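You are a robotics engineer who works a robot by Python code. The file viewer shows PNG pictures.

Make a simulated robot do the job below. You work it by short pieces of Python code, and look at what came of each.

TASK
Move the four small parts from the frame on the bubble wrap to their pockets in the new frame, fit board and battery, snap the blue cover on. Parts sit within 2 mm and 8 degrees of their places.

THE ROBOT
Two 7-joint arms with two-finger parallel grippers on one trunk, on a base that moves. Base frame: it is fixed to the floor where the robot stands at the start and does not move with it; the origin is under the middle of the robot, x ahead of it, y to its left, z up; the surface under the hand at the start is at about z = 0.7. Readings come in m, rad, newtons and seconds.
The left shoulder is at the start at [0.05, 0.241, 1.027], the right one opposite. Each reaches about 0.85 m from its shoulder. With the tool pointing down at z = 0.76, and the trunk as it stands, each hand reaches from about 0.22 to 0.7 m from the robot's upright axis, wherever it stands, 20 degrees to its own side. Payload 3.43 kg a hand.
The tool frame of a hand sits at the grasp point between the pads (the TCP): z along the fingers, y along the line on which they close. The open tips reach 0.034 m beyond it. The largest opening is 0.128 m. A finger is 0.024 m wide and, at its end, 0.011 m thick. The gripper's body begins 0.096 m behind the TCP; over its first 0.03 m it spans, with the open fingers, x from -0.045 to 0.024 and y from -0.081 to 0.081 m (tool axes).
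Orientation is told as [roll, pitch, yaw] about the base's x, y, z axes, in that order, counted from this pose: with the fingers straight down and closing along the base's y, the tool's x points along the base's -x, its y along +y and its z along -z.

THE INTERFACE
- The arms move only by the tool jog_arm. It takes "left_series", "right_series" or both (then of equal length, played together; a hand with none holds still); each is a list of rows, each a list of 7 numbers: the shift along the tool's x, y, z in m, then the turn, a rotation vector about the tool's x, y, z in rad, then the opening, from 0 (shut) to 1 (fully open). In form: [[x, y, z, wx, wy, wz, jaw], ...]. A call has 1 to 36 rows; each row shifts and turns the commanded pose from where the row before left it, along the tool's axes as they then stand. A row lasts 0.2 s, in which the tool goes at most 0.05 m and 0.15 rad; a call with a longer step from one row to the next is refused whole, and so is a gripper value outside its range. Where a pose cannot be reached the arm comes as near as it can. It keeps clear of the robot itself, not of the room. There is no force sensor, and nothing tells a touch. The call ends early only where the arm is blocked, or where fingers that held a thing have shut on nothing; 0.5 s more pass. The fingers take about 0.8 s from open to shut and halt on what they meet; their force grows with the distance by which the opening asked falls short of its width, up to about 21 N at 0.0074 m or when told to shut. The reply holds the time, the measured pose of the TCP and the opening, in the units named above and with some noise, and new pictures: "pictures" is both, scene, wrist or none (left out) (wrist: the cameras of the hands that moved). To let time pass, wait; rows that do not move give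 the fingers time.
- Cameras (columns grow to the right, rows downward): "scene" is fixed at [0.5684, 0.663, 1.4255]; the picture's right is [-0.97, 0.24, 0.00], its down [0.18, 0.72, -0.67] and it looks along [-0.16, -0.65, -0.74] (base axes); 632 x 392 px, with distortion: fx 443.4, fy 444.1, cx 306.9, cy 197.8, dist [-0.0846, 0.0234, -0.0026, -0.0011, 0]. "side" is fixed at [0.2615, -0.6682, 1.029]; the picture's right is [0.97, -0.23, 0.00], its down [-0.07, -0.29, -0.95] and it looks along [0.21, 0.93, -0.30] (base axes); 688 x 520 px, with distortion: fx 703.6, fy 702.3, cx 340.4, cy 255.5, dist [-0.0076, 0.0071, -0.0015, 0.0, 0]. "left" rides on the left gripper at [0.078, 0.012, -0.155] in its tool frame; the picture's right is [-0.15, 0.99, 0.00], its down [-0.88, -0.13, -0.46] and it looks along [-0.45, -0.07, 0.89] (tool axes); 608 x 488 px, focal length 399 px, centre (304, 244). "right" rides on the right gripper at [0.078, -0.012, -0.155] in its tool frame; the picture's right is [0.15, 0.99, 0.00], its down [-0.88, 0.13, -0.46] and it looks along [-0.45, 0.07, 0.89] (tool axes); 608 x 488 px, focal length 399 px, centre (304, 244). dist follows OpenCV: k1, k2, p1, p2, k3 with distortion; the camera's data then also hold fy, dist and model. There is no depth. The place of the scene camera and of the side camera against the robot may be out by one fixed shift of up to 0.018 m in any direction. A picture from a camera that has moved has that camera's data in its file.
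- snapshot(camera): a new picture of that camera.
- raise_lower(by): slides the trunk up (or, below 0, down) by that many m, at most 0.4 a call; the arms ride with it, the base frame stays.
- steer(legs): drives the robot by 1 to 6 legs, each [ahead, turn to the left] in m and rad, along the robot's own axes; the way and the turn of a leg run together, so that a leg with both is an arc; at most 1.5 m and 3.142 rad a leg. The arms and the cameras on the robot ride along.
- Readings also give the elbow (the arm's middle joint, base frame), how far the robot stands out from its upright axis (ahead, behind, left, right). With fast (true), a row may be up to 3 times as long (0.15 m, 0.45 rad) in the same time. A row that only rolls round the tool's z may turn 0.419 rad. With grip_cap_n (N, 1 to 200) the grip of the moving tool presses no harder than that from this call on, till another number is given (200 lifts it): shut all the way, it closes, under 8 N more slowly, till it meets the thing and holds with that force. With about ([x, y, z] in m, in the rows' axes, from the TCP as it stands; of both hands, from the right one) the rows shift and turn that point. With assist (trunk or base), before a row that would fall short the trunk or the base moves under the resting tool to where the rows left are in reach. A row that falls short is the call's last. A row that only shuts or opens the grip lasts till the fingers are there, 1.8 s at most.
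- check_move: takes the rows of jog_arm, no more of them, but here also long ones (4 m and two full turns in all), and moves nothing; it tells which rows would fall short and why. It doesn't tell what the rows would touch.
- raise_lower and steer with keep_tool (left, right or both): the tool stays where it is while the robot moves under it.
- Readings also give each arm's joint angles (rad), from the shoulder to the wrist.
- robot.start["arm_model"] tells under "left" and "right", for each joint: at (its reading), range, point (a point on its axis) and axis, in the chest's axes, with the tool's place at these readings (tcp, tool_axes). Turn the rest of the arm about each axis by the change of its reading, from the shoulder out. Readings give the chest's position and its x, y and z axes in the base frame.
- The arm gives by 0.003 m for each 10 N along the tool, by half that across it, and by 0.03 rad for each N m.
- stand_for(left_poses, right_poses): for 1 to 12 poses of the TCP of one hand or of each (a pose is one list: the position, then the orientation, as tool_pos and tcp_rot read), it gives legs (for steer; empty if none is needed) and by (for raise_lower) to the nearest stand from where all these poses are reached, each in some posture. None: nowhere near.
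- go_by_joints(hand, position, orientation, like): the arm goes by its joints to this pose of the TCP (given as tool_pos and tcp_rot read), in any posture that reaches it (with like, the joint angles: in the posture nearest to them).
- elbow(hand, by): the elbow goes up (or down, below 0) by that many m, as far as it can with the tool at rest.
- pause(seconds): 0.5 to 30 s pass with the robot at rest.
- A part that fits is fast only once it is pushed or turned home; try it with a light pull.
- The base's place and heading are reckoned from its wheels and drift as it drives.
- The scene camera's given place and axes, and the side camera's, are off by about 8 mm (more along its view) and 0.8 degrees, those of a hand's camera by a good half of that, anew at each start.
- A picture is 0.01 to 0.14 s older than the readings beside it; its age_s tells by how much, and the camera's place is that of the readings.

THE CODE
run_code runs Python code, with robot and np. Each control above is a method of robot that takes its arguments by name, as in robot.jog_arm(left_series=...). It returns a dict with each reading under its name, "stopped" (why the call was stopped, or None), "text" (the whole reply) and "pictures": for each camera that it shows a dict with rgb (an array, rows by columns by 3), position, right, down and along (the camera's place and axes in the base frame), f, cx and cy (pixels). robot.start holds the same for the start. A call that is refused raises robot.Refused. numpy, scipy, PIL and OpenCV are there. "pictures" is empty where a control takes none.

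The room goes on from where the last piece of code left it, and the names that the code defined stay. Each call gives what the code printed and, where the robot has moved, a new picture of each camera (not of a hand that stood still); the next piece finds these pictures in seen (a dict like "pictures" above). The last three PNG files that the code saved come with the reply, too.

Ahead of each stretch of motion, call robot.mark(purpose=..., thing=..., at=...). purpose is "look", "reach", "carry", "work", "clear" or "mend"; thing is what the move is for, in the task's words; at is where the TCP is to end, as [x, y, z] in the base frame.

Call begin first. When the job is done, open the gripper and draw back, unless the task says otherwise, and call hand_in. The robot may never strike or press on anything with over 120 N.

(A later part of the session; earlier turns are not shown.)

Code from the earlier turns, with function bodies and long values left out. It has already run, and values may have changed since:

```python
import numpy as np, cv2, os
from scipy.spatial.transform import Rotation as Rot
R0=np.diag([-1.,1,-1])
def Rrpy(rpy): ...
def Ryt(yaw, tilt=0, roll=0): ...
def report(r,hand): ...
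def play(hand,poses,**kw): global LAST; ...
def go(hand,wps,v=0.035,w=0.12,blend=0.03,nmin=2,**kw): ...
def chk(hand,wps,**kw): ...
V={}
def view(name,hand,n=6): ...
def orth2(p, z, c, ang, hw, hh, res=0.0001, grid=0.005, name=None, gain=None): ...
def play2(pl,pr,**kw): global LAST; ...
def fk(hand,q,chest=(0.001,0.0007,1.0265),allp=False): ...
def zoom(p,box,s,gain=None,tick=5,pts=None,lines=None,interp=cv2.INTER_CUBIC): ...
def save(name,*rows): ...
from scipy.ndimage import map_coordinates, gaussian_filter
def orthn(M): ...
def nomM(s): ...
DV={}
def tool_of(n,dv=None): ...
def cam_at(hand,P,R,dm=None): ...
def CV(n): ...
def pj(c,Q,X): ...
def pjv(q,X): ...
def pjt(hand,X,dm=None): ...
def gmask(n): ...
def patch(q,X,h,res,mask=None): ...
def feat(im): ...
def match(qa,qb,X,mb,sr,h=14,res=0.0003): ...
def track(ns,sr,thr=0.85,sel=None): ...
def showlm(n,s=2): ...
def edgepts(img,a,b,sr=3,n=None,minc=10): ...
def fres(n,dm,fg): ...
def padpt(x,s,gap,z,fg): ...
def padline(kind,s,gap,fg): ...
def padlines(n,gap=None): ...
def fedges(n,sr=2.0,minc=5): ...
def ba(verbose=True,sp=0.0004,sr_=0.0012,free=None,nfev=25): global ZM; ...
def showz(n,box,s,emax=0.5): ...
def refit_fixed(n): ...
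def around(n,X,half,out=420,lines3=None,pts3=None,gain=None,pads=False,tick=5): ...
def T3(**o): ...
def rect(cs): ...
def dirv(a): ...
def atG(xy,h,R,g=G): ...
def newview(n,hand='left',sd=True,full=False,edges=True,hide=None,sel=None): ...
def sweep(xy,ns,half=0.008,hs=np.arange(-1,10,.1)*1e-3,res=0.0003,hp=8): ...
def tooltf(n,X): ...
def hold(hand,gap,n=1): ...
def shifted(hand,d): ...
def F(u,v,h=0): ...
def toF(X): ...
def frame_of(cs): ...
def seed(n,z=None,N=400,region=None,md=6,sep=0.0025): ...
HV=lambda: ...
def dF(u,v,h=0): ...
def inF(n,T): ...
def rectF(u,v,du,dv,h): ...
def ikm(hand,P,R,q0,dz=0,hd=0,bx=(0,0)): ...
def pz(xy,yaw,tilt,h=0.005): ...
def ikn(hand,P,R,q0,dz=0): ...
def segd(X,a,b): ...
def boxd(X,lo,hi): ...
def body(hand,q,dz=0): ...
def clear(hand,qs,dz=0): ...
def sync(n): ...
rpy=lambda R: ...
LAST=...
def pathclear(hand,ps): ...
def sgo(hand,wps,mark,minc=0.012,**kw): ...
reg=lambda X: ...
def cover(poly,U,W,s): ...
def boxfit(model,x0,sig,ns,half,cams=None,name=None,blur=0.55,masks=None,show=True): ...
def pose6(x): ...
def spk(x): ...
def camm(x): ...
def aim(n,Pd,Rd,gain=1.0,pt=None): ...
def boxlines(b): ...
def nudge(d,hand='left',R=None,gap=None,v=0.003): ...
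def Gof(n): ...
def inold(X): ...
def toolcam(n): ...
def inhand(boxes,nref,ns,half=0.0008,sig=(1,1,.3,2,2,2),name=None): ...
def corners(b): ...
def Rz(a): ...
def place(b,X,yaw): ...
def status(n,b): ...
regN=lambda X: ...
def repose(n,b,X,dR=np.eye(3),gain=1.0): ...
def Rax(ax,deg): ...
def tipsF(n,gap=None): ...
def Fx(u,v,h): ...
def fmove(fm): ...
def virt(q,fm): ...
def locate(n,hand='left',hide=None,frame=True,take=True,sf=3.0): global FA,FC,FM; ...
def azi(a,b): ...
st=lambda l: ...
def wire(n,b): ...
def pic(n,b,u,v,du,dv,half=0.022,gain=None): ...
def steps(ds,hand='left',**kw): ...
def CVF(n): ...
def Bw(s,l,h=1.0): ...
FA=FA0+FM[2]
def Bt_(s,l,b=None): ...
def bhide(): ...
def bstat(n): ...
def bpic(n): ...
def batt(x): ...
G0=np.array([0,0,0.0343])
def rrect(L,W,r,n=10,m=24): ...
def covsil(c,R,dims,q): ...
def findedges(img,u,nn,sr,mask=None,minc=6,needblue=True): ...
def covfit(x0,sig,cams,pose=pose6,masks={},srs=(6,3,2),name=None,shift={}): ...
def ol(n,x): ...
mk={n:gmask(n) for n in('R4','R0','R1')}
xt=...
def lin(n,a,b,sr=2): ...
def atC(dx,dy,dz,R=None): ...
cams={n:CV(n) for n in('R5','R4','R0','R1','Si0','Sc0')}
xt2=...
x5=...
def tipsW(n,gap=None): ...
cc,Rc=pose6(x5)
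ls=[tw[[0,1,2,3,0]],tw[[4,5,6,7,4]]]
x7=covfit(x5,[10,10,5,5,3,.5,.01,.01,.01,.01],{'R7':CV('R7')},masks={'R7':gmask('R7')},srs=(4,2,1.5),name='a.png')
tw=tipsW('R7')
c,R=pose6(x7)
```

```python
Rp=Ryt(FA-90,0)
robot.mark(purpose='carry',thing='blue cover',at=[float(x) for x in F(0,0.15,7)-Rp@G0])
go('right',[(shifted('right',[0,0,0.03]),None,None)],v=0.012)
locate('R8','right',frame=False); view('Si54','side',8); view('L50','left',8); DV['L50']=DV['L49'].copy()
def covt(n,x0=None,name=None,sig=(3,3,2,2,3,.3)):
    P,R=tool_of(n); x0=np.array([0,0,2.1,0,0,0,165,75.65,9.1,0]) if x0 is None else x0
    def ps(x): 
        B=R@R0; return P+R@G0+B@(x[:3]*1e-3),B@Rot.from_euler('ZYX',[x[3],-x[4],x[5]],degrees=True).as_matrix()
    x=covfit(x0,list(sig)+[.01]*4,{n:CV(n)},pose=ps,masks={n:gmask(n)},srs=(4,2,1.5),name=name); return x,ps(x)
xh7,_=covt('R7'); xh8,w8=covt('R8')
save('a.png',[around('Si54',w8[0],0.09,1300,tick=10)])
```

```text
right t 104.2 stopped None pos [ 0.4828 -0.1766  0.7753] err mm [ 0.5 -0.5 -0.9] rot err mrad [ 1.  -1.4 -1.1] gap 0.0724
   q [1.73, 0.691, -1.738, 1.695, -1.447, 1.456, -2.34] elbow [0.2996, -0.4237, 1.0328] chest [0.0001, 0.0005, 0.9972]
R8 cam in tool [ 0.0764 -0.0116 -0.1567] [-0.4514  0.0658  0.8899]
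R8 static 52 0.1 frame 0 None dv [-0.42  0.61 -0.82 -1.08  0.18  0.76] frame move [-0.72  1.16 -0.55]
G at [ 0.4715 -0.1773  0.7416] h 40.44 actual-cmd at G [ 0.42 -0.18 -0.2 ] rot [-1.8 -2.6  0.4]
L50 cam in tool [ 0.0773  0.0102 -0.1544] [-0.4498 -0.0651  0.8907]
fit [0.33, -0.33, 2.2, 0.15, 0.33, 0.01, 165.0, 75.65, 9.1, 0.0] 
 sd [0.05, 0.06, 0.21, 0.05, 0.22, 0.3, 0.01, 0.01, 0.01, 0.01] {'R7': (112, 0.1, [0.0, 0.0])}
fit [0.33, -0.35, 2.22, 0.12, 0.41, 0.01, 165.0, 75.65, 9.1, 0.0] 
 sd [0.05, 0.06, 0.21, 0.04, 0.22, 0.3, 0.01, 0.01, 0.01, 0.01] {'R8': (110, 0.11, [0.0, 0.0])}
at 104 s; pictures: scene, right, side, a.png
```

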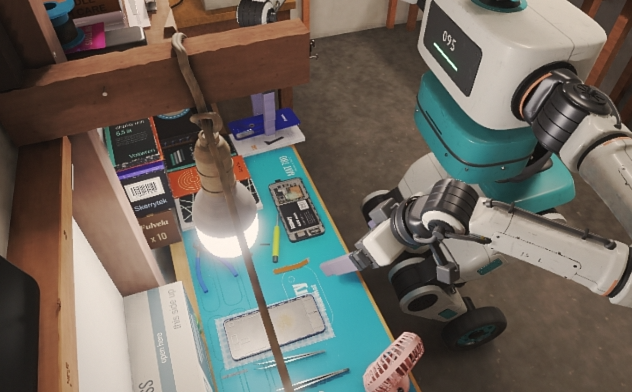

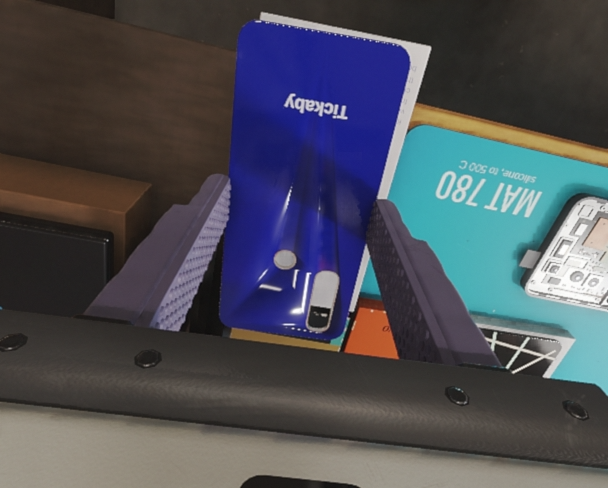

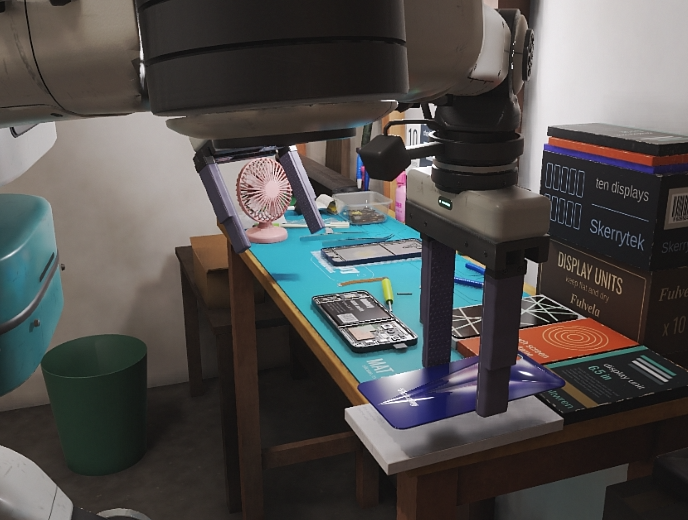

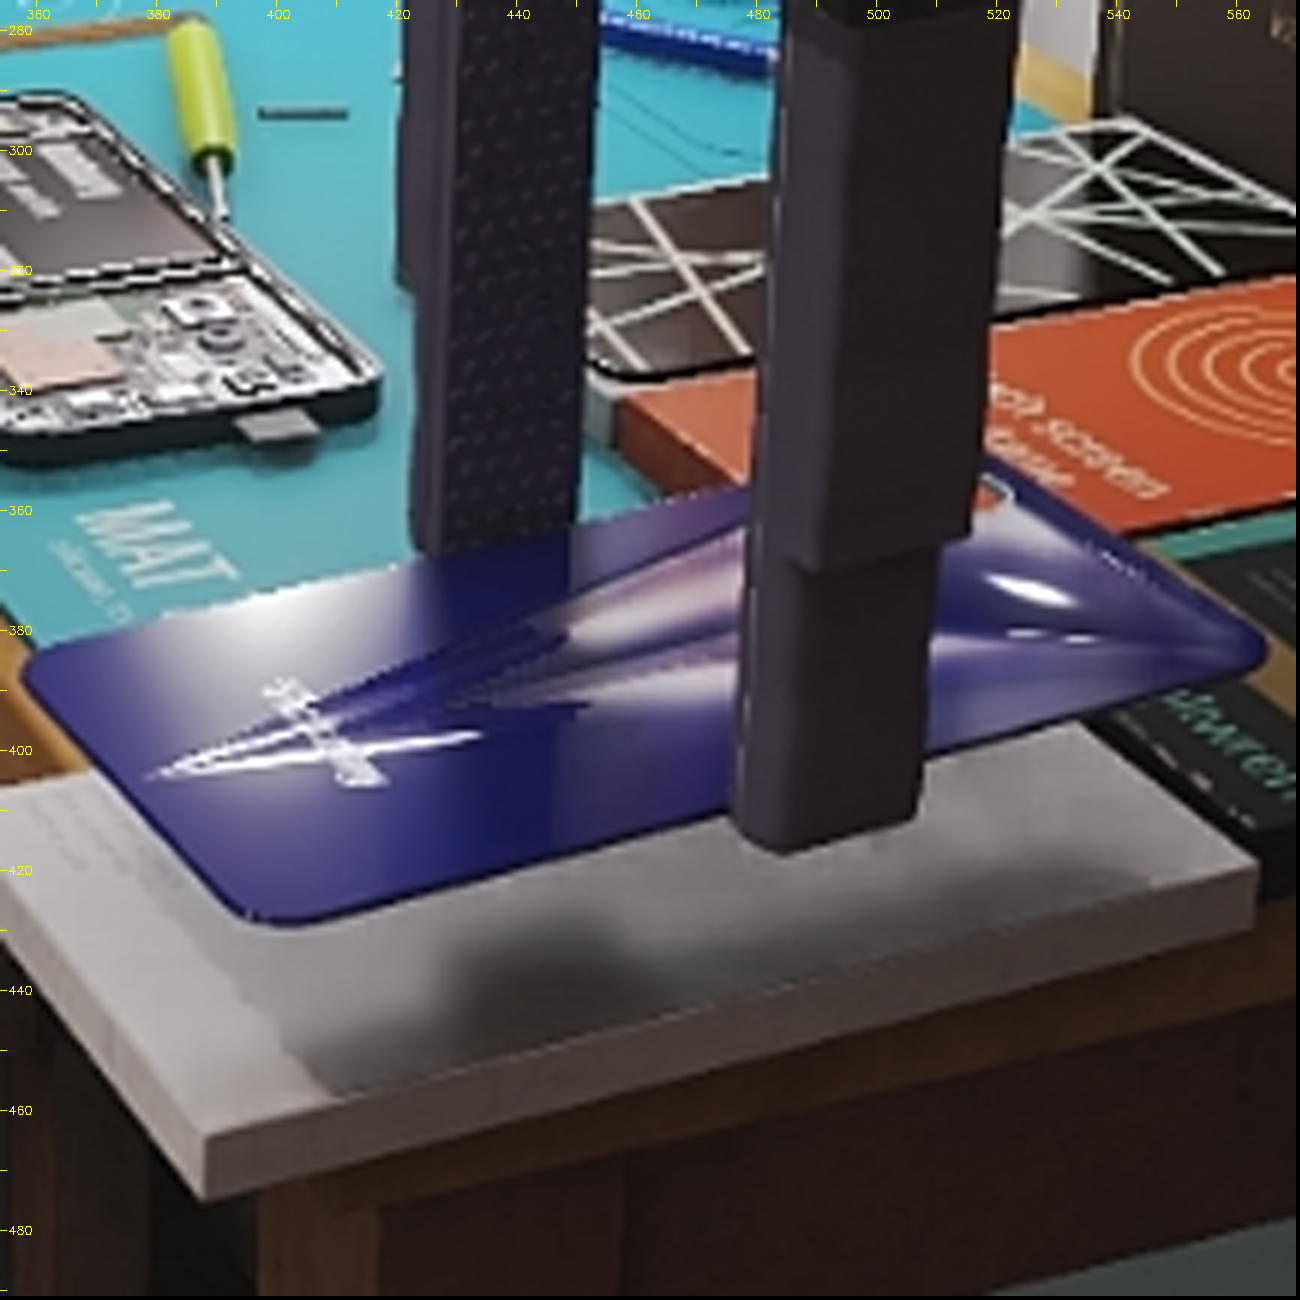

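```python
view('Sc54','scene',8)
_fe=findedges
def fe_teal(img,u,nn,sr,mask=None,minc=6):
    f=img.astype(np.float32); ss=np.arange(-sr-2,sr+2.01,.1); idx=[];E=[]
    for k in range(len(u)):
        x,y=u[k]
        if not(4<x<img.shape[1]-4 and 4<y<img.shape[0]-4) or (mask is not None and not mask[int(y),int(x)]): continue
        t=np.array([-nn[k,1],nn[k,0]]); P=u[k]+ss[:,None,None]*nn[k]+np.linspace(-1,1,5)[None,:,None]*t
        pr=np.stack([map_coordinates(f[...,j],[P[...,1]-.5,P[...,0]-.5],order=1,mode='nearest').mean(1) for j in range(3)],1)
        b=pr[:,1]-pr[:,0]; g=gaussian_filter(b,5,order=1)*10
        ok=np.zeros(len(ss),bool); ok[20:-20]=(b[40:]>30)&(b[:-40]<b[40:]*.4); g=g*ok; i=g.argmax()
        if g[i]>minc and ok[i-1] and ok[i+1]: idx.append(k);E.append(u[k]+ss[i]*nn[k])
    return np.array(idx,int),np.array(E).reshape(-1,2)
def poseF(x): return F(x[0],x[1],x[2]),Rot.from_euler('ZYX',[FA-90+x[3],-x[4],x[5]],degrees=True).as_matrix()
def frfit(x0,sig,ns,**kw):
    global findedges
    findedges=fe_teal
    try: return covfit(x0,sig,{n:CV(n) for n in ns},pose=poseF,masks={n:gmask(n) for n in ns if n[0] in 'LR'},**kw)
    finally: findedges=_fe
xf=frfit([0,0,7.2,0,0,0,165,75,9,7.2],[3,3,1,2,.01,.01,2,2,2,1],['L50','Si54','Sc54','R8','R6'],srs=(4,2),name='a.png',shift={'L50':.3,'Si54':.3,'Sc54':.4,'R8':.4,'R6':.4})
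for n in['L50','Si54','Sc54','R8','L48']: frfit(xf,[3,3,.01,2]+[.01]*6,[n],srs=(4,2))
save('b.png',[around('L50',F(0,0,5),0.055,800,tick=10),around('Si54',F(0,0,5),0.07,800,tick=10)],[zoom(V['R8'],(510,185,608,320),6,tick=10)])
```

```text
fit [-1.31, 0.72, 8.23, -0.03, -0.0, 0.0, 163.22, 75.14, 9.3, 8.25] 
 sd [0.18, 0.17, 0.23, 0.07, 0.01, 0.01, 0.45, 0.19, 0.35, 0.26] {'L50': (169, 0.21, [-0.12, -0.41]), 'Si54': (145, 0.1, [-0.23, -0.03]), 'Sc54': (181, 0.06, [0.39, -0.04]), 'R8': (60, 0.13, [0.05, 0.36]), 'R6': (43, 0.09, [0.06, 0.35])}
fit [-0.77, 0.27, 8.23, -0.2, -0.0, -0.0, 163.22, 75.13, 9.3, 8.25] 
 sd [0.13, 0.1, 0.01, 0.11, 0.01, 0.01, 0.01, 0.01, 0.01, 0.01] {'L50': (169, 0.23, [0.0, 0.0])}
fit [-1.19, 0.46, 8.23, 0.0, -0.0, 0.0, 163.22, 75.14, 9.3, 8.25] 
 sd [0.22, 0.12, 0.01, 0.14, 0.01, 0.01, 0.01, 0.01, 0.01, 0.01] {'Si54': (144, 0.09, [0.0, 0.0])}
fit [-1.13, -0.12, 8.23, -0.04, -0.0, 0.0, 163.22, 75.14, 9.3, 8.25] 
 sd [0.21, 0.13, 0.01, 0.16, 0.01, 0.01, 0.01, 0.01, 0.01, 0.01] {'Sc54': (179, 0.06, [0.0, 0.0])}
fit [-1.13, 0.99, 8.23, -0.02, -0.0, 0.0, 163.22, 75.14, 9.3, 8.25] 
 sd [0.1, 0.21, 0.01, 0.23, 0.01, 0.01, 0.01, 0.01, 0.01, 0.01] {'R8': (60, 0.12, [0.0, 0.0])}
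fit [-0.4, 0.54, 8.23, -0.14, -0.0, 0.0, 163.22, 75.14, 9.3, 8.25] 
 sd [0.05, 0.07, 0.01, 0.07, 0.01, 0.01, 0.01, 0.01, 0.01, 0.01] {'L48': (83, 0.15, [0.0, 0.0])}
at 104 s; pictures: b.png
```

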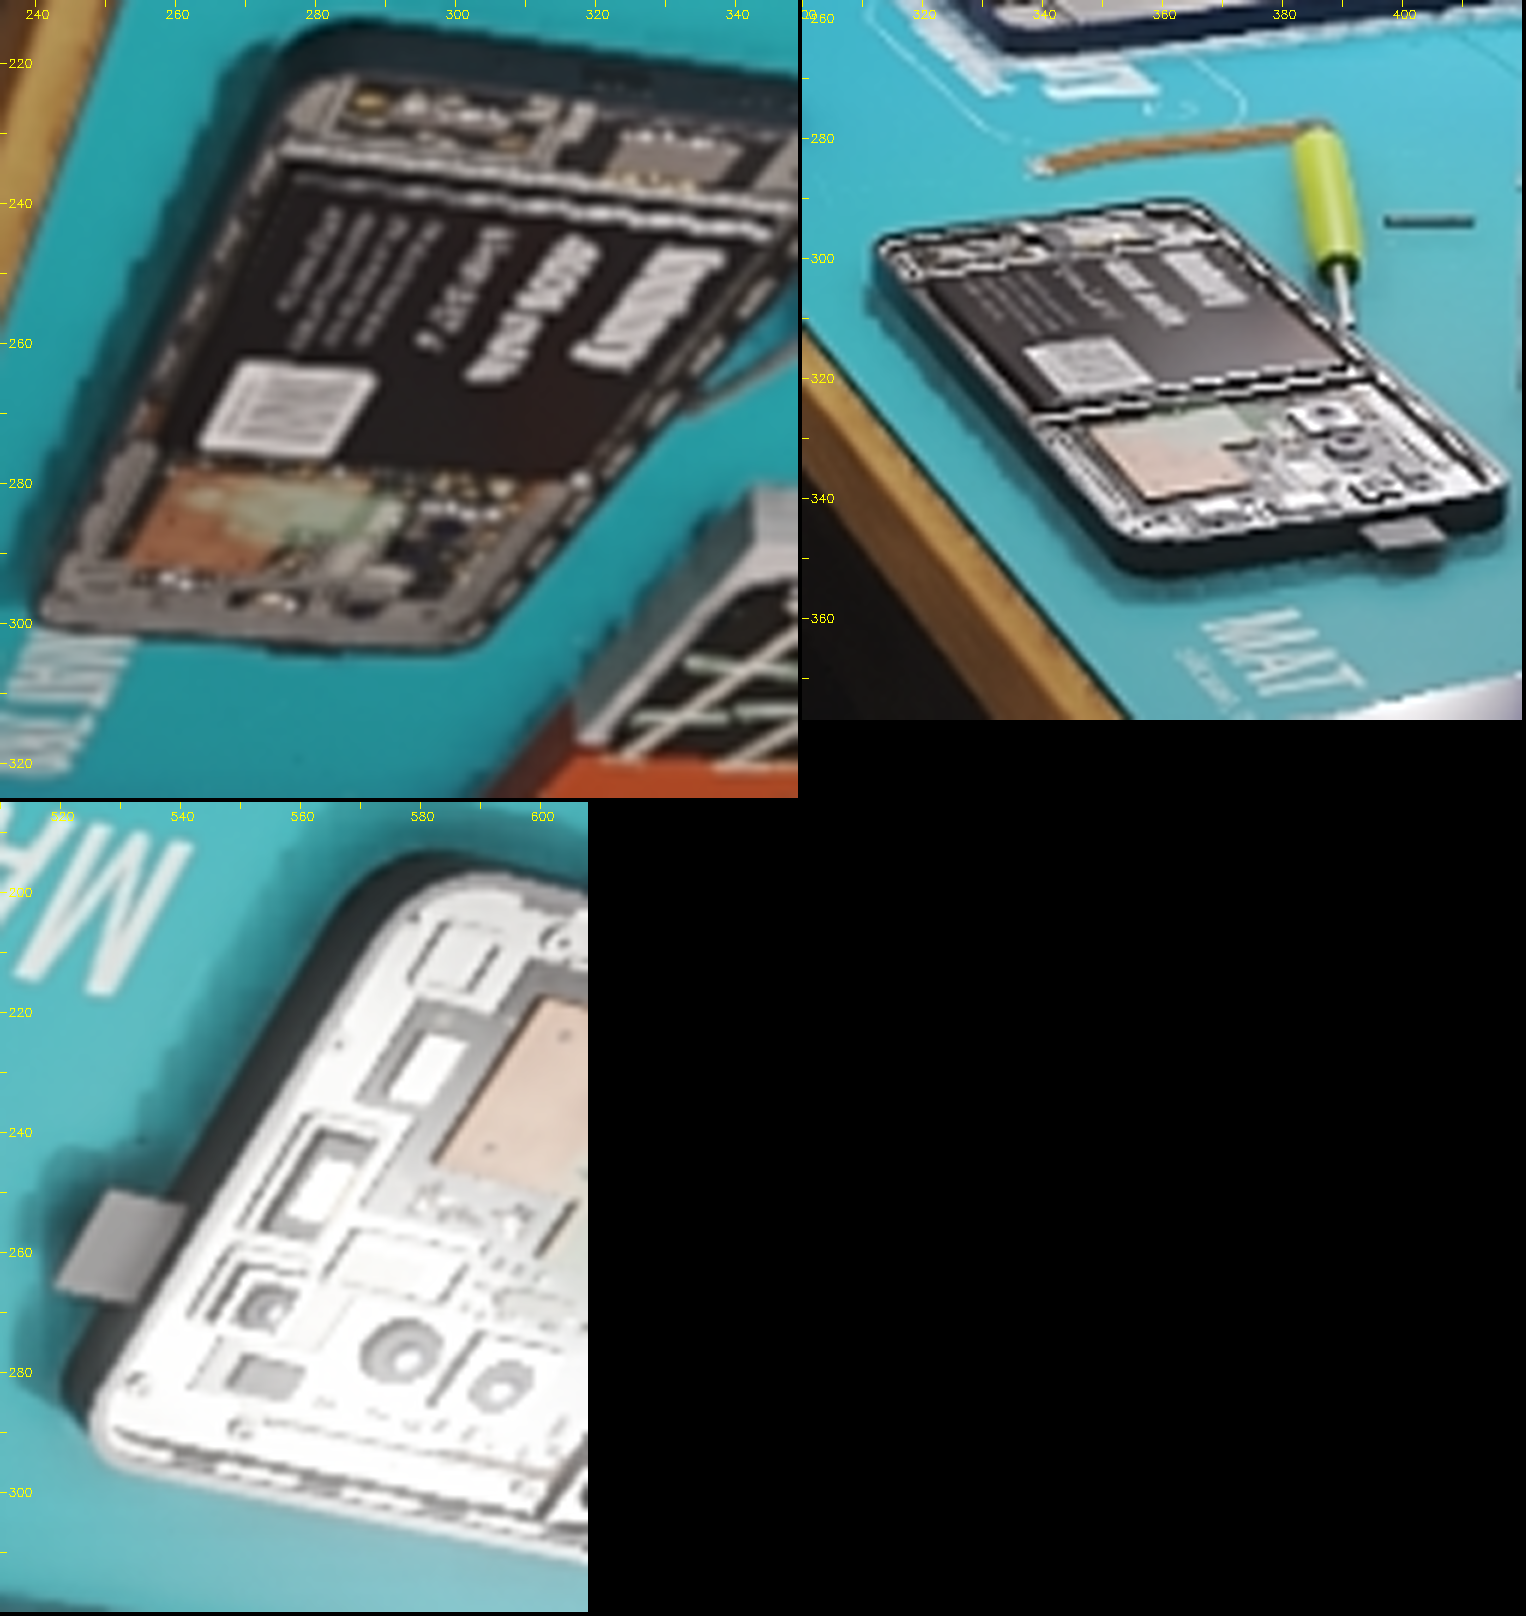

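```python
Rin=Rot.from_euler('ZYX',[0.12,-0.15,0],degrees=True).as_matrix()
Rp=Rz(FA-90-0.08)@Rin.T@R0 if abs(Rz(90)[0,0])<1e-6 else None
def atF(u,v,h): return F(u,v,h)-Rp@G0
sgo('right',[(atF(-0.3,0.8,46),Rp,None),(atF(-0.3,0.8,18),Rp,None)],None,v=0.028,w=0.125,blend=0.015)
P,R=np.array(LAST['right_tool_pos']),Rrpy(LAST['right_tcp_rot'])
hc=[np.vstack([pjt('right',[[a,b,.032] for a in(-.0825,.0825) for b in(-.038,.038)])+d for d in([6,6],[6,-6],[-6,6],[-6,-6])])]
def look(k):
    n='R%d'%k; locate(n,'right',hide=hc,frame=False); V[n].pop('hide'); view('Si%d'%(k+46),'side',8); view('Sc%d'%(k+46),'scene',8); l='L%d'%(k+42); locate(l,'left',frame=False)
look(9)
xh9,w9=covt('R9'); print(toF(w9[0]))
```

```text
end q [ 1.71 -0.05 -1.79  1.26 -1.36  1.4  -0.4 ] {'bulb': 0.162, 'socket': 0.196, 'beam': 0.236, 'fan': 0.257, 'boxes': 0.224, 'post': 0.2, 'bottle': 0.256}
17 every row is in reach
right t 108.0 stopped None pos [0.4604 0.0727 0.7543] err mm [-0.8 -1.3  0.8] rot err mrad [ 2.6 -1.7  4.9] gap 0.0724
   q [1.705, -0.049, -1.778, 1.262, -1.377, 1.403, -0.396] elbow [0.3559, -0.2054, 1.0294] chest [0.0001, 0.0005, 0.9972]
R9 cam in tool [ 0.0785 -0.0101 -0.1539] [-0.4509  0.0664  0.8901]
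R9 static 12 0.35 frame 0 None dv [-0.25 -0.52  0.42 -0.19 -0.31 -0.36] frame move [-0.72  1.16 -0.55]
G at [0.4601 0.0862 0.7193] h 18.14 actual-cmd at G [0.21 0.31 0.01] rot [ 2.4 -2.6  1.8]
L51 cam in tool [ 0.0772  0.0102 -0.1544] [-0.4498 -0.0651  0.8907]
L51 static 82 0.13 frame 0 None dv [ 0.31  0.65  0.45 -0.22 -0.43 -0.24] frame move [-0.72  1.16 -0.55]
G at [0.3884 0.2438 0.755 ] h 53.83 actual-cmd at G [-1.27  1.24  0.13] rot [1.6 0.6 5.3]
fit [0.47, -0.18, 1.75, 0.28, -0.22, -0.0, 165.0, 75.65, 9.1, 0.0] 
 sd [0.04, 0.05, 0.21, 0.04, 0.21, 0.3, 0.01, 0.01, 0.01, 0.01] {'R9': (107, 0.1, [0.0, 0.0])}
[[-0.49  0.87 19.73]]
at 108 s; pictures: scene, right, side
```

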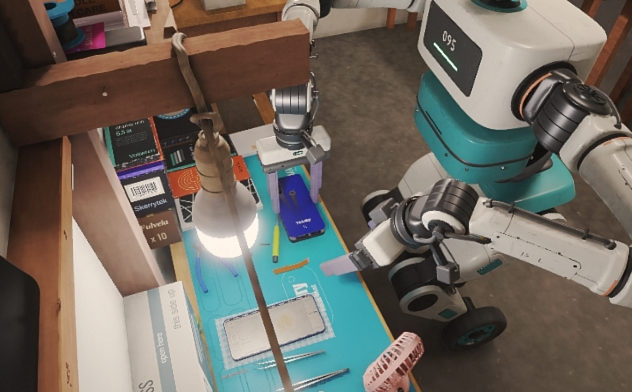

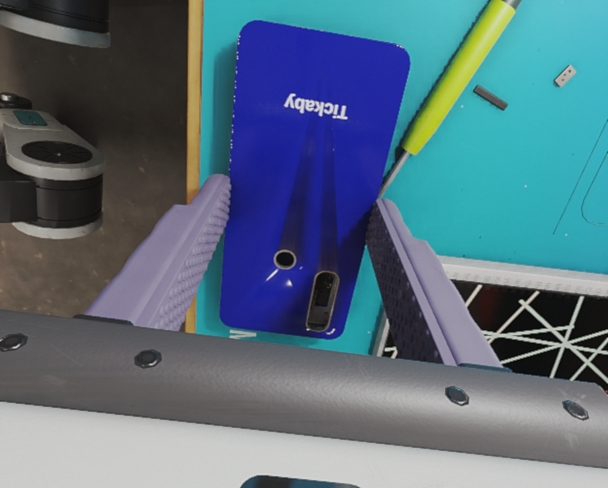

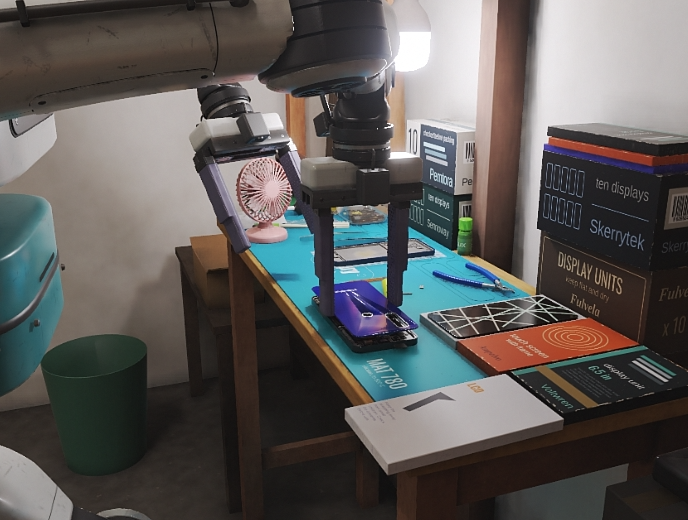

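```python
def fingmask(n,rn):
    q=CV(n); m=gmask(n) if n[0] in 'LR' else np.ones(q['rgb'].shape[:2],np.uint8)
    if n[0]!='R':
        P,R=tool_of(rn); g=V[rn]['gap']/2
        for s in(1,-1):
            X=P+np.array([[x,s*y,z] for x in(-.0145,.0145) for y,z in((g-.003,.037),(g+.014,.037),(g+.018,0.0),(g-.003,-.096),(g+.024,-.096))])@R.T
            cv2.fillConvexPoly(m,cv2.convexHull(pjv(q,X).astype(np.int32)),0)
    return m
def cvfit(x0,sig,ns,rn,**kw): return covfit(x0,sig,{n:CV(n) for n in ns},pose=poseF,masks={n:fingmask(n,rn) for n in ns},**kw)
ns=['R9','L51','Si55','Sc55']
xk=cvfit([-.5,.8,20,0,0,0,165,75.6,9.1,0.5],[3,3,3,2,2,2,2,1,1,1],ns,'R9',srs=(3,2),shift={'R9':.6,'L51':.3,'Si55':.3,'Sc55':.4},name='a.png')
for n in ns: cvfit(xk,[3,3,.01,2]+[.01]*6,[n],'R9',srs=(3,2))
save('b.png',[zoom(V['L51'],(225,205,375,325),6,tick=10),zoom(V['Si55'],(300,270,430,365),6,tick=10)],[zoom(V['L51'],(265,205,375,250),14,tick=10,gain=(0,160))])
```

```text
fit [-0.24, 0.89, 20.09, 0.14, -0.25, -0.04, 164.71, 75.52, 9.03, 0.73] 
 sd [0.29, 0.18, 0.32, 0.04, 0.06, 0.21, 0.55, 0.15, 0.21, 0.32] {'R9': (111, 0.09, [-0.07, 0.28]), 'L51': (113, 0.14, [0.06, -0.12]), 'Si55': (113, 0.19, [-0.06, -0.18]), 'Sc55': (110, 0.18, [-0.0, 0.23])}
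fit [-0.35, 0.88, 20.09, 0.16, -0.25, -0.04, 164.71, 75.52, 9.03, 0.73] 
 sd [0.04, 0.04, 0.01, 0.04, 0.01, 0.01, 0.01, 0.01, 0.01, 0.01] {'R9': (111, 0.11, [0.0, 0.0])}
fit [-0.06, 0.8, 20.09, -0.02, -0.25, -0.04, 164.71, 75.52, 9.03, 0.73] 
 sd [0.17, 0.12, 0.01, 0.13, 0.01, 0.01, 0.01, 0.01, 0.01, 0.01] {'L51': (113, 0.12, [0.0, 0.0])}
fit [0.4, 1.04, 20.09, 0.1, -0.25, -0.04, 164.71, 75.52, 9.03, 0.73] 
 sd [0.32, 0.14, 0.01, 0.16, 0.01, 0.01, 0.01, 0.01, 0.01, 0.01] {'Si55': (112, 0.2, [0.0, 0.0])}
fit [0.37, 1.14, 20.09, 0.05, -0.25, -0.04, 164.71, 75.52, 9.03, 0.73] 
 sd [0.29, 0.22, 0.01, 0.24, 0.01, 0.01, 0.01, 0.01, 0.01, 0.01] {'Sc55': (111, 0.18, [0.0, 0.0])}
at 108 s; pictures: b.png
```

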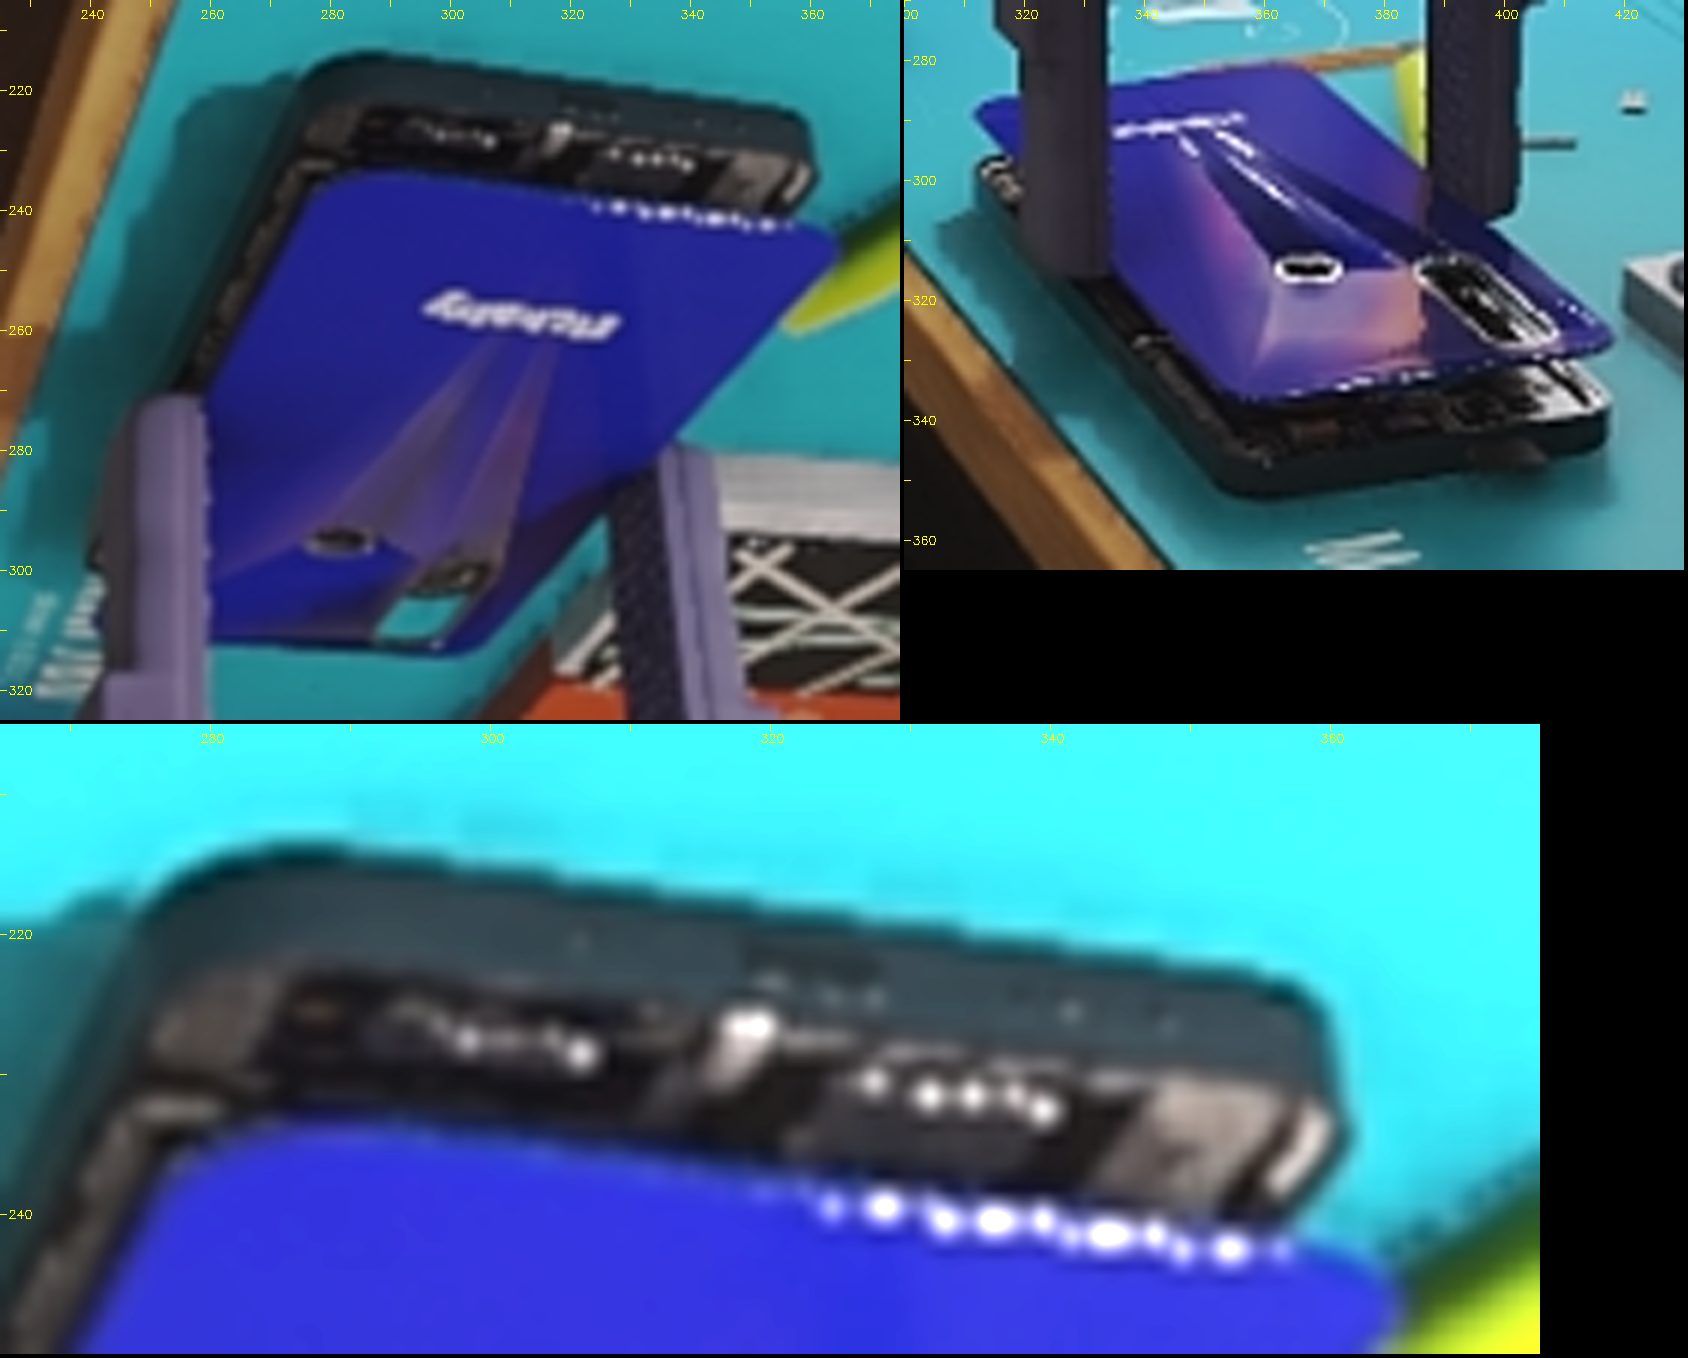

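```python
Rp2=Rz(-0.15)@Rot.from_rotvec(np.radians(-0.2)*dirv(FA)).as_matrix()@Rp
print(Rot.from_matrix(Rp2@R0).as_euler('ZYX',degrees=True),Rot.from_matrix(Rp@R0).as_euler('ZYX',degrees=True))
nudge(F(-0.8,-0.55,-6.8)-F(0,0,0),'right',R=Rp2,v=0.004)
look(10)
xh10,w10=covt('R10'); print(toF(w10[0]))
ns=['R10','L52','Si56','Sc56']
xk=cvfit([-1,.4,13.3,0,0,0,164.7,75.5,9.03,0.73],[3,3,3,2,2,2,.01,.01,.01,.01],ns,'R10',srs=(3,2),shift={'R10':.6,'L52':.3,'Si56':.3,'Sc56':.4})
for n in ns: cvfit(xk,[3,3,.01,2]+[.01]*6,[n],'R10',srs=(3,2))
save('b.png',[zoom(V['L52'],(225,205,375,325),6,tick=10),zoom(V['Si56'],(300,270,430,365),6,tick=10)],[zoom(V['R10'],(205,235,365,345),8,tick=10,gain=(0,160))])
```

```text
[-84.19907228  -0.04999911   0.00038397] [-84.04907289   0.14999967  -0.00031416]
right t 109.4 stopped None pos [0.4604 0.072  0.7462] err mm [-0.3 -1.2 -0.5] rot err mrad [ 1.1 -1.9 -1.4] gap 0.0724
   q [1.695, -0.052, -1.787, 1.258, -1.384, 1.398, -0.391] elbow [0.3549, -0.2066, 1.0316] chest [0.0001, 0.0005, 0.9972]
R10 cam in tool [ 0.078  -0.0108 -0.1566] [-0.4498  0.0665  0.8906]
R10 static 13 0.26 frame 0 None dv [ 0.26 -0.13 -0.66  0.07  0.5   0.05] frame move [-0.72  1.16 -0.55]
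G at [0.46   0.0853 0.7127] h 11.51 actual-cmd at G [0.53 0.48 0.22] rot [ 1.9 -0.  -0.2]
L52 cam in tool [ 0.0773  0.0102 -0.1544] [-0.4498 -0.0651  0.8907]
L52 static 82 0.13 frame 0 None dv [ 0.32  0.6   0.55 -0.31 -0.42 -0.19] frame move [-0.72  1.16 -0.55]
G at [0.3884 0.2438 0.755 ] h 53.83 actual-cmd at G [-1.25  1.19  0.13] rot [1.5 0.6 5.5]
fit [0.31, -0.2, 1.77, 0.27, -0.2, 0.0, 165.0, 75.65, 9.1, 0.0] 
 sd [0.05, 0.06, 0.21, 0.04, 0.22, 0.3, 0.01, 0.01, 0.01, 0.01] {'R10': (109, 0.1, [0.0, 0.0])}
[[-1.11  0.62 13.17]]
fit [-0.82, 0.61, 13.33, -0.13, 0.05, -0.02, 164.7, 75.5, 9.03, 0.73] 
 sd [0.18, 0.18, 0.17, 0.05, 0.06, 0.15, 0.01, 0.01, 0.01, 0.01] {'R10': (110, 0.17, [-0.02, 0.29]), 'L52': (110, 0.23, [-0.07, -0.31]), 'Si56': (108, 0.2, [0.19, 0.2]), 'Sc56': (115, 0.27, [-0.32, 0.03])}
fit [-0.93, 0.63, 13.33, -0.1, 0.05, -0.02, 164.7, 75.5, 9.03, 0.73] 
 sd [0.05, 0.04, 0.01, 0.05, 0.01, 0.01, 0.01, 0.01, 0.01, 0.01] {'R10': (111, 0.19, [0.0, 0.0])}
fit [-0.2, 0.29, 13.33, -0.38, 0.05, -0.02, 164.7, 75.5, 9.03, 0.73] 
 sd [0.19, 0.13, 0.01, 0.14, 0.01, 0.01, 0.01, 0.01, 0.01, 0.01] {'L52': (110, 0.24, [0.0, 0.0])}
fit [-1.61, 0.6, 13.33, -0.16, 0.05, -0.02, 164.7, 75.5, 9.03, 0.73] 
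 sd [0.33, 0.15, 0.01, 0.16, 0.01, 0.01, 0.01, 0.01, 0.01, 0.01] {'Si56': (107, 0.21, [0.0, 0.0])}
fit [-0.93, 1.44, 13.33, -0.4, 0.05, -0.02, 164.7, 75.5, 9.03, 0.73] 
 sd [0.31, 0.21, 0.01, 0.23, 0.01, 0.01, 0.01, 0.01, 0.01, 0.01] {'Sc56': (115, 0.27, [0.0, 0.0])}
at 109 s; pictures: scene, right, side, b.png
```

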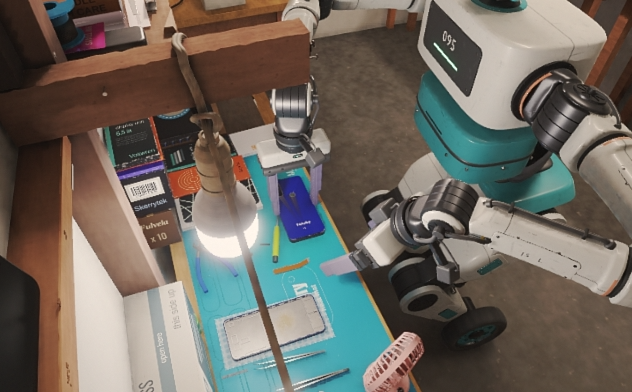

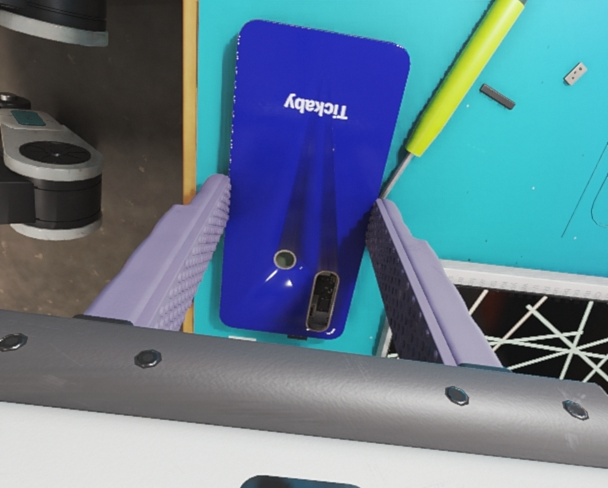

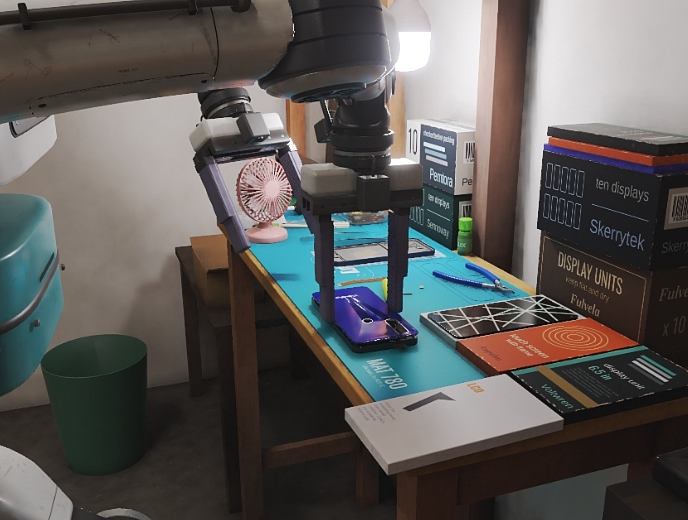

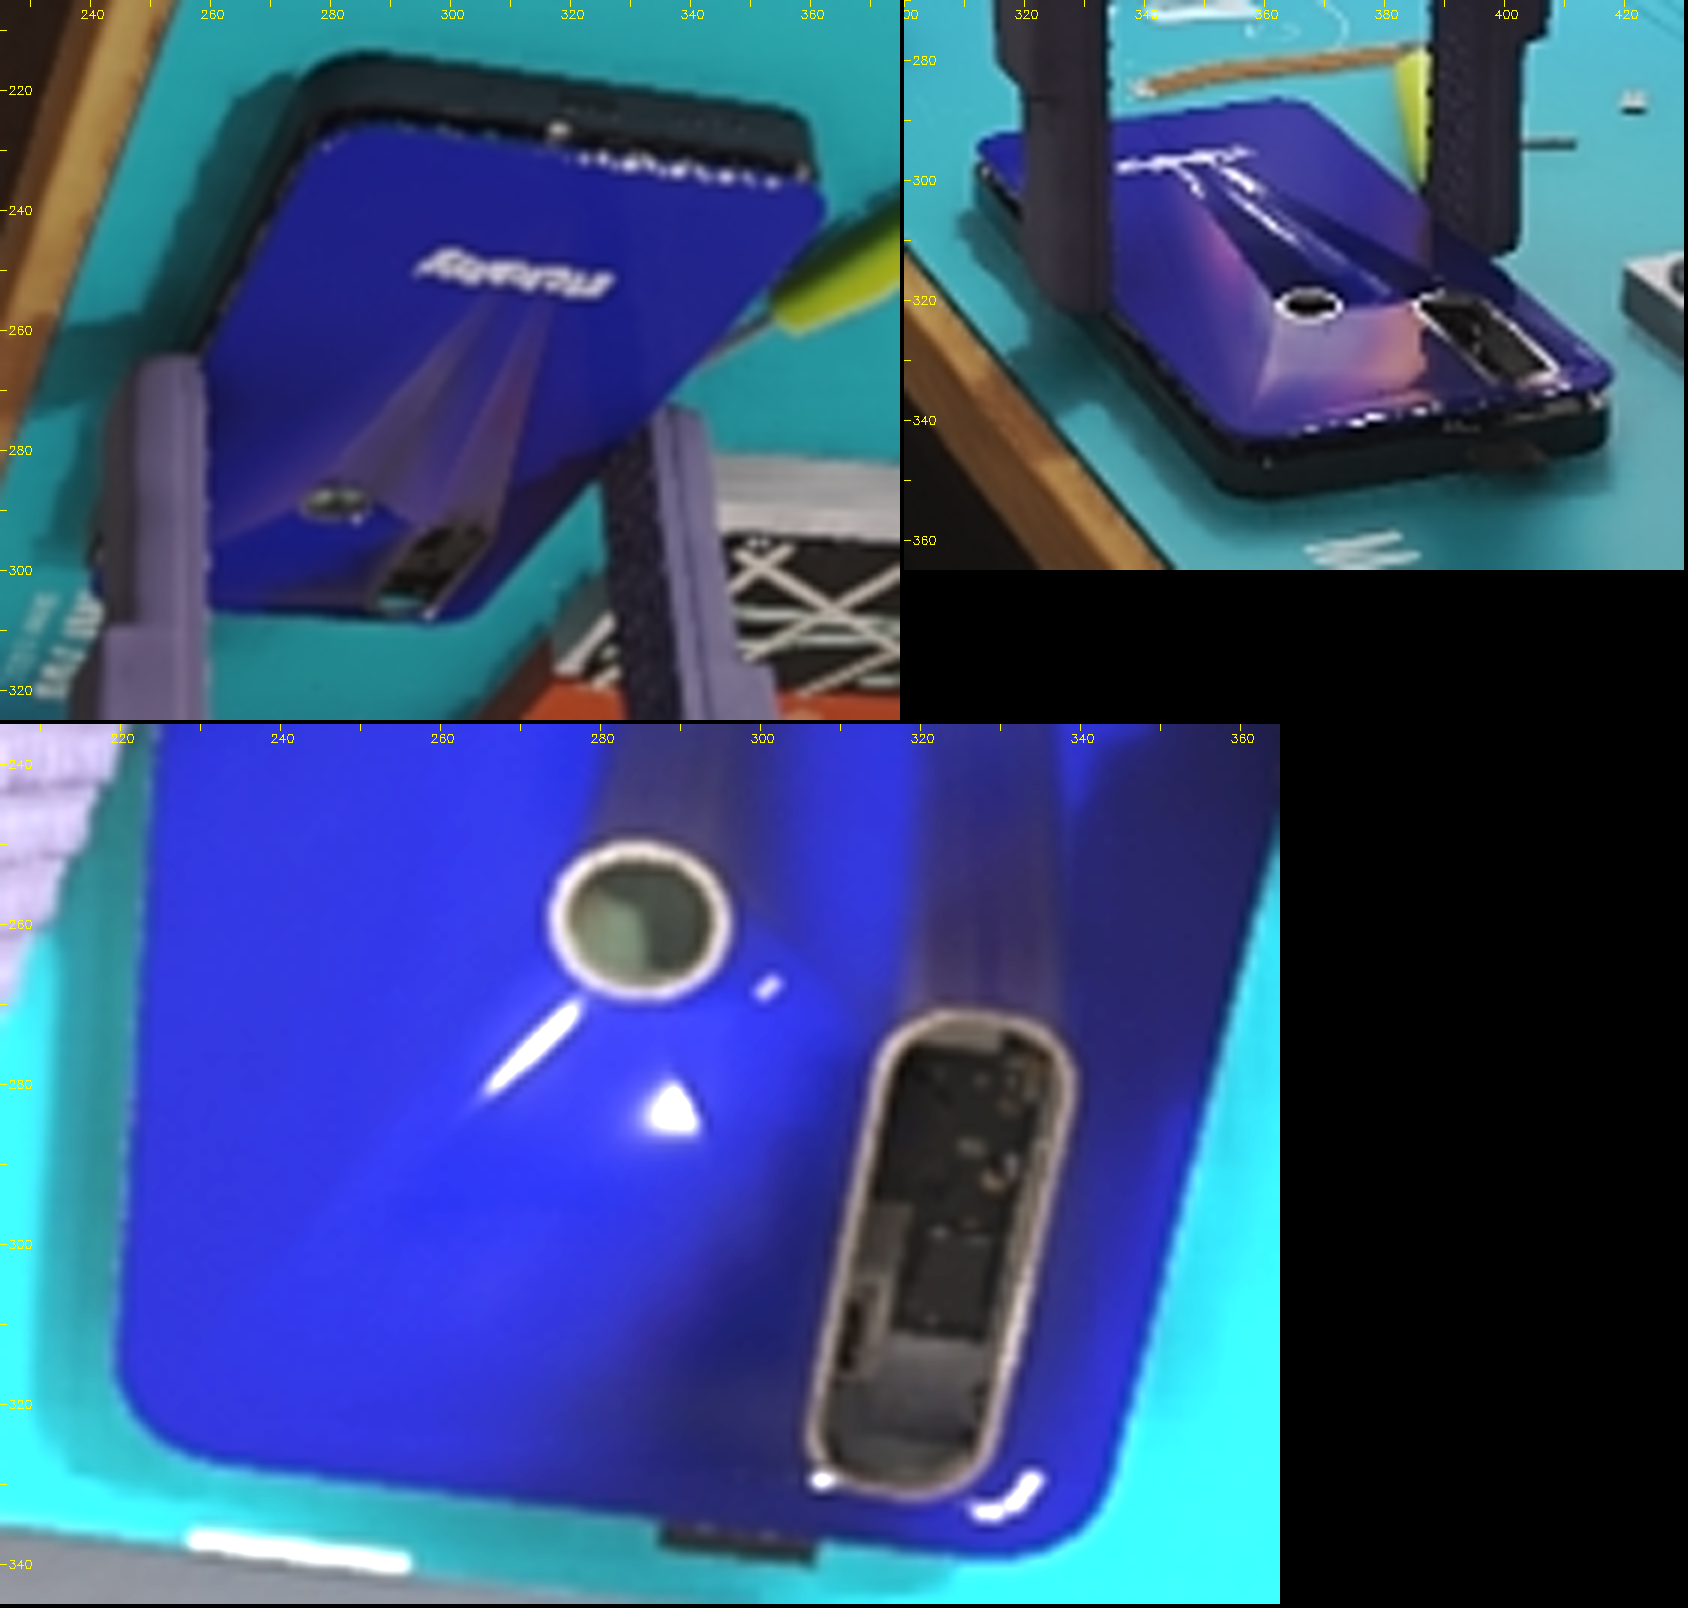

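```python
steps([dF(0,-0.1,-2.0),dF(0,-0.15,-3.6)],'right')
look(11)
xh11,w11=covt('R11'); print(toF(w11[0]))
ns=['R11','L53','Si57','Sc57']
xk=cvfit([-1,.4,10,0,0,0,164.7,75.5,9.03,0.73],[3,3,3,2,2,2,.01,.01,.01,.01],ns,'R11',srs=(3,2),shift={'R11':.6,'L53':.3,'Si57':.3,'Sc57':.4})
for n in ns: cvfit(xk,[3,3,.01,2]+[.01]*6,[n],'R11',srs=(3,2))
save('b.png',[zoom(V['L53'],(225,205,375,325),6,tick=10),zoom(V['Si57'],(300,270,430,365),6,tick=10)],[zoom(V['L53'],(265,205,375,250),14,tick=10,gain=(0,160))])
```

```text
right t 110.1 stopped None pos [0.4611 0.0727 0.7455] err mm [ 0.6 -0.4  2.4] rot err mrad [ 1.1 -1.9 -1.4] gap 0.0724
   q [1.691, -0.052, -1.791, 1.257, -1.386, 1.395, -0.393] elbow [0.3587, -0.2035, 1.0286] chest [-0.0001, 0.0005, 0.9973]
R11 cam in tool [ 0.077  -0.011  -0.1546] [-0.451   0.066   0.8901]
R11 static 13 0.21 frame 0 None dv [-0.23  0.48 -0.16  0.2   0.12  0.01] frame move [-0.72  1.16 -0.55]
G at [0.4601 0.0854 0.7106] h 9.38 actual-cmd at G [0.72 0.56 1.69] rot [ 0.7 -0.1 -0.5]
L53 cam in tool [ 0.0774  0.0104 -0.1544] [-0.4499 -0.0659  0.8907]
L53 static 80 0.11 frame 0 None dv [ 0.38  0.6   0.49 -0.47 -0.28 -0.24] frame move [-0.72  1.16 -0.55]
G at [0.3883 0.2438 0.7552] h 53.98 actual-cmd at G [-1.36  1.19  0.28] rot [1.4 0.4 5.3]
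fit [0.36, -0.19, 1.77, 0.29, -0.2, 0.0, 165.0, 75.65, 9.1, 0.0] 
 sd [0.05, 0.05, 0.21, 0.04, 0.21, 0.3, 0.01, 0.01, 0.01, 0.01] {'R11': (109, 0.1, [0.0, 0.0])}
[[-1.09  0.67 11.05]]
fit [-0.86, 0.64, 11.44, -0.12, 0.05, -0.27, 164.7, 75.5, 9.03, 0.73] 
 sd [0.18, 0.18, 0.16, 0.04, 0.06, 0.13, 0.01, 0.01, 0.01, 0.01] {'R11': (110, 0.12, [0.06, 0.22]), 'L53': (109, 0.13, [-0.07, -0.2]), 'Si57': (109, 0.12, [0.04, 0.03]), 'Sc57': (120, 0.32, [-0.08, 0.37])}
fit [-0.94, 0.69, 11.44, -0.1, 0.05, -0.27, 164.7, 75.5, 9.03, 0.73] 
 sd [0.05, 0.04, 0.01, 0.04, 0.01, 0.01, 0.01, 0.01, 0.01, 0.01] {'R11': (110, 0.12, [0.0, 0.0])}
fit [-0.65, 0.39, 11.44, -0.27, 0.05, -0.27, 164.7, 75.5, 9.03, 0.73] 
 sd [0.17, 0.12, 0.01, 0.13, 0.01, 0.01, 0.01, 0.01, 0.01, 0.01] {'L53': (112, 0.14, [0.0, 0.0])}
fit [-0.93, 0.67, 11.44, -0.18, 0.06, -0.27, 164.7, 75.5, 9.03, 0.73] 
 sd [0.28, 0.14, 0.01, 0.14, 0.01, 0.01, 0.01, 0.01, 0.01, 0.01] {'Si57': (110, 0.11, [0.0, 0.0])}
fit [5.71, 1.26, 11.44, -0.4, 0.05, -0.27, 164.7, 75.5, 9.03, 0.73] 
 sd [0.28, 0.21, 0.01, 0.22, 0.01, 0.01, 0.01, 0.01, 0.01, 0.01] {'Sc57': (120, 0.23, [0.0, 0.0])}
at 110 s; pictures: scene, side, b.png
```

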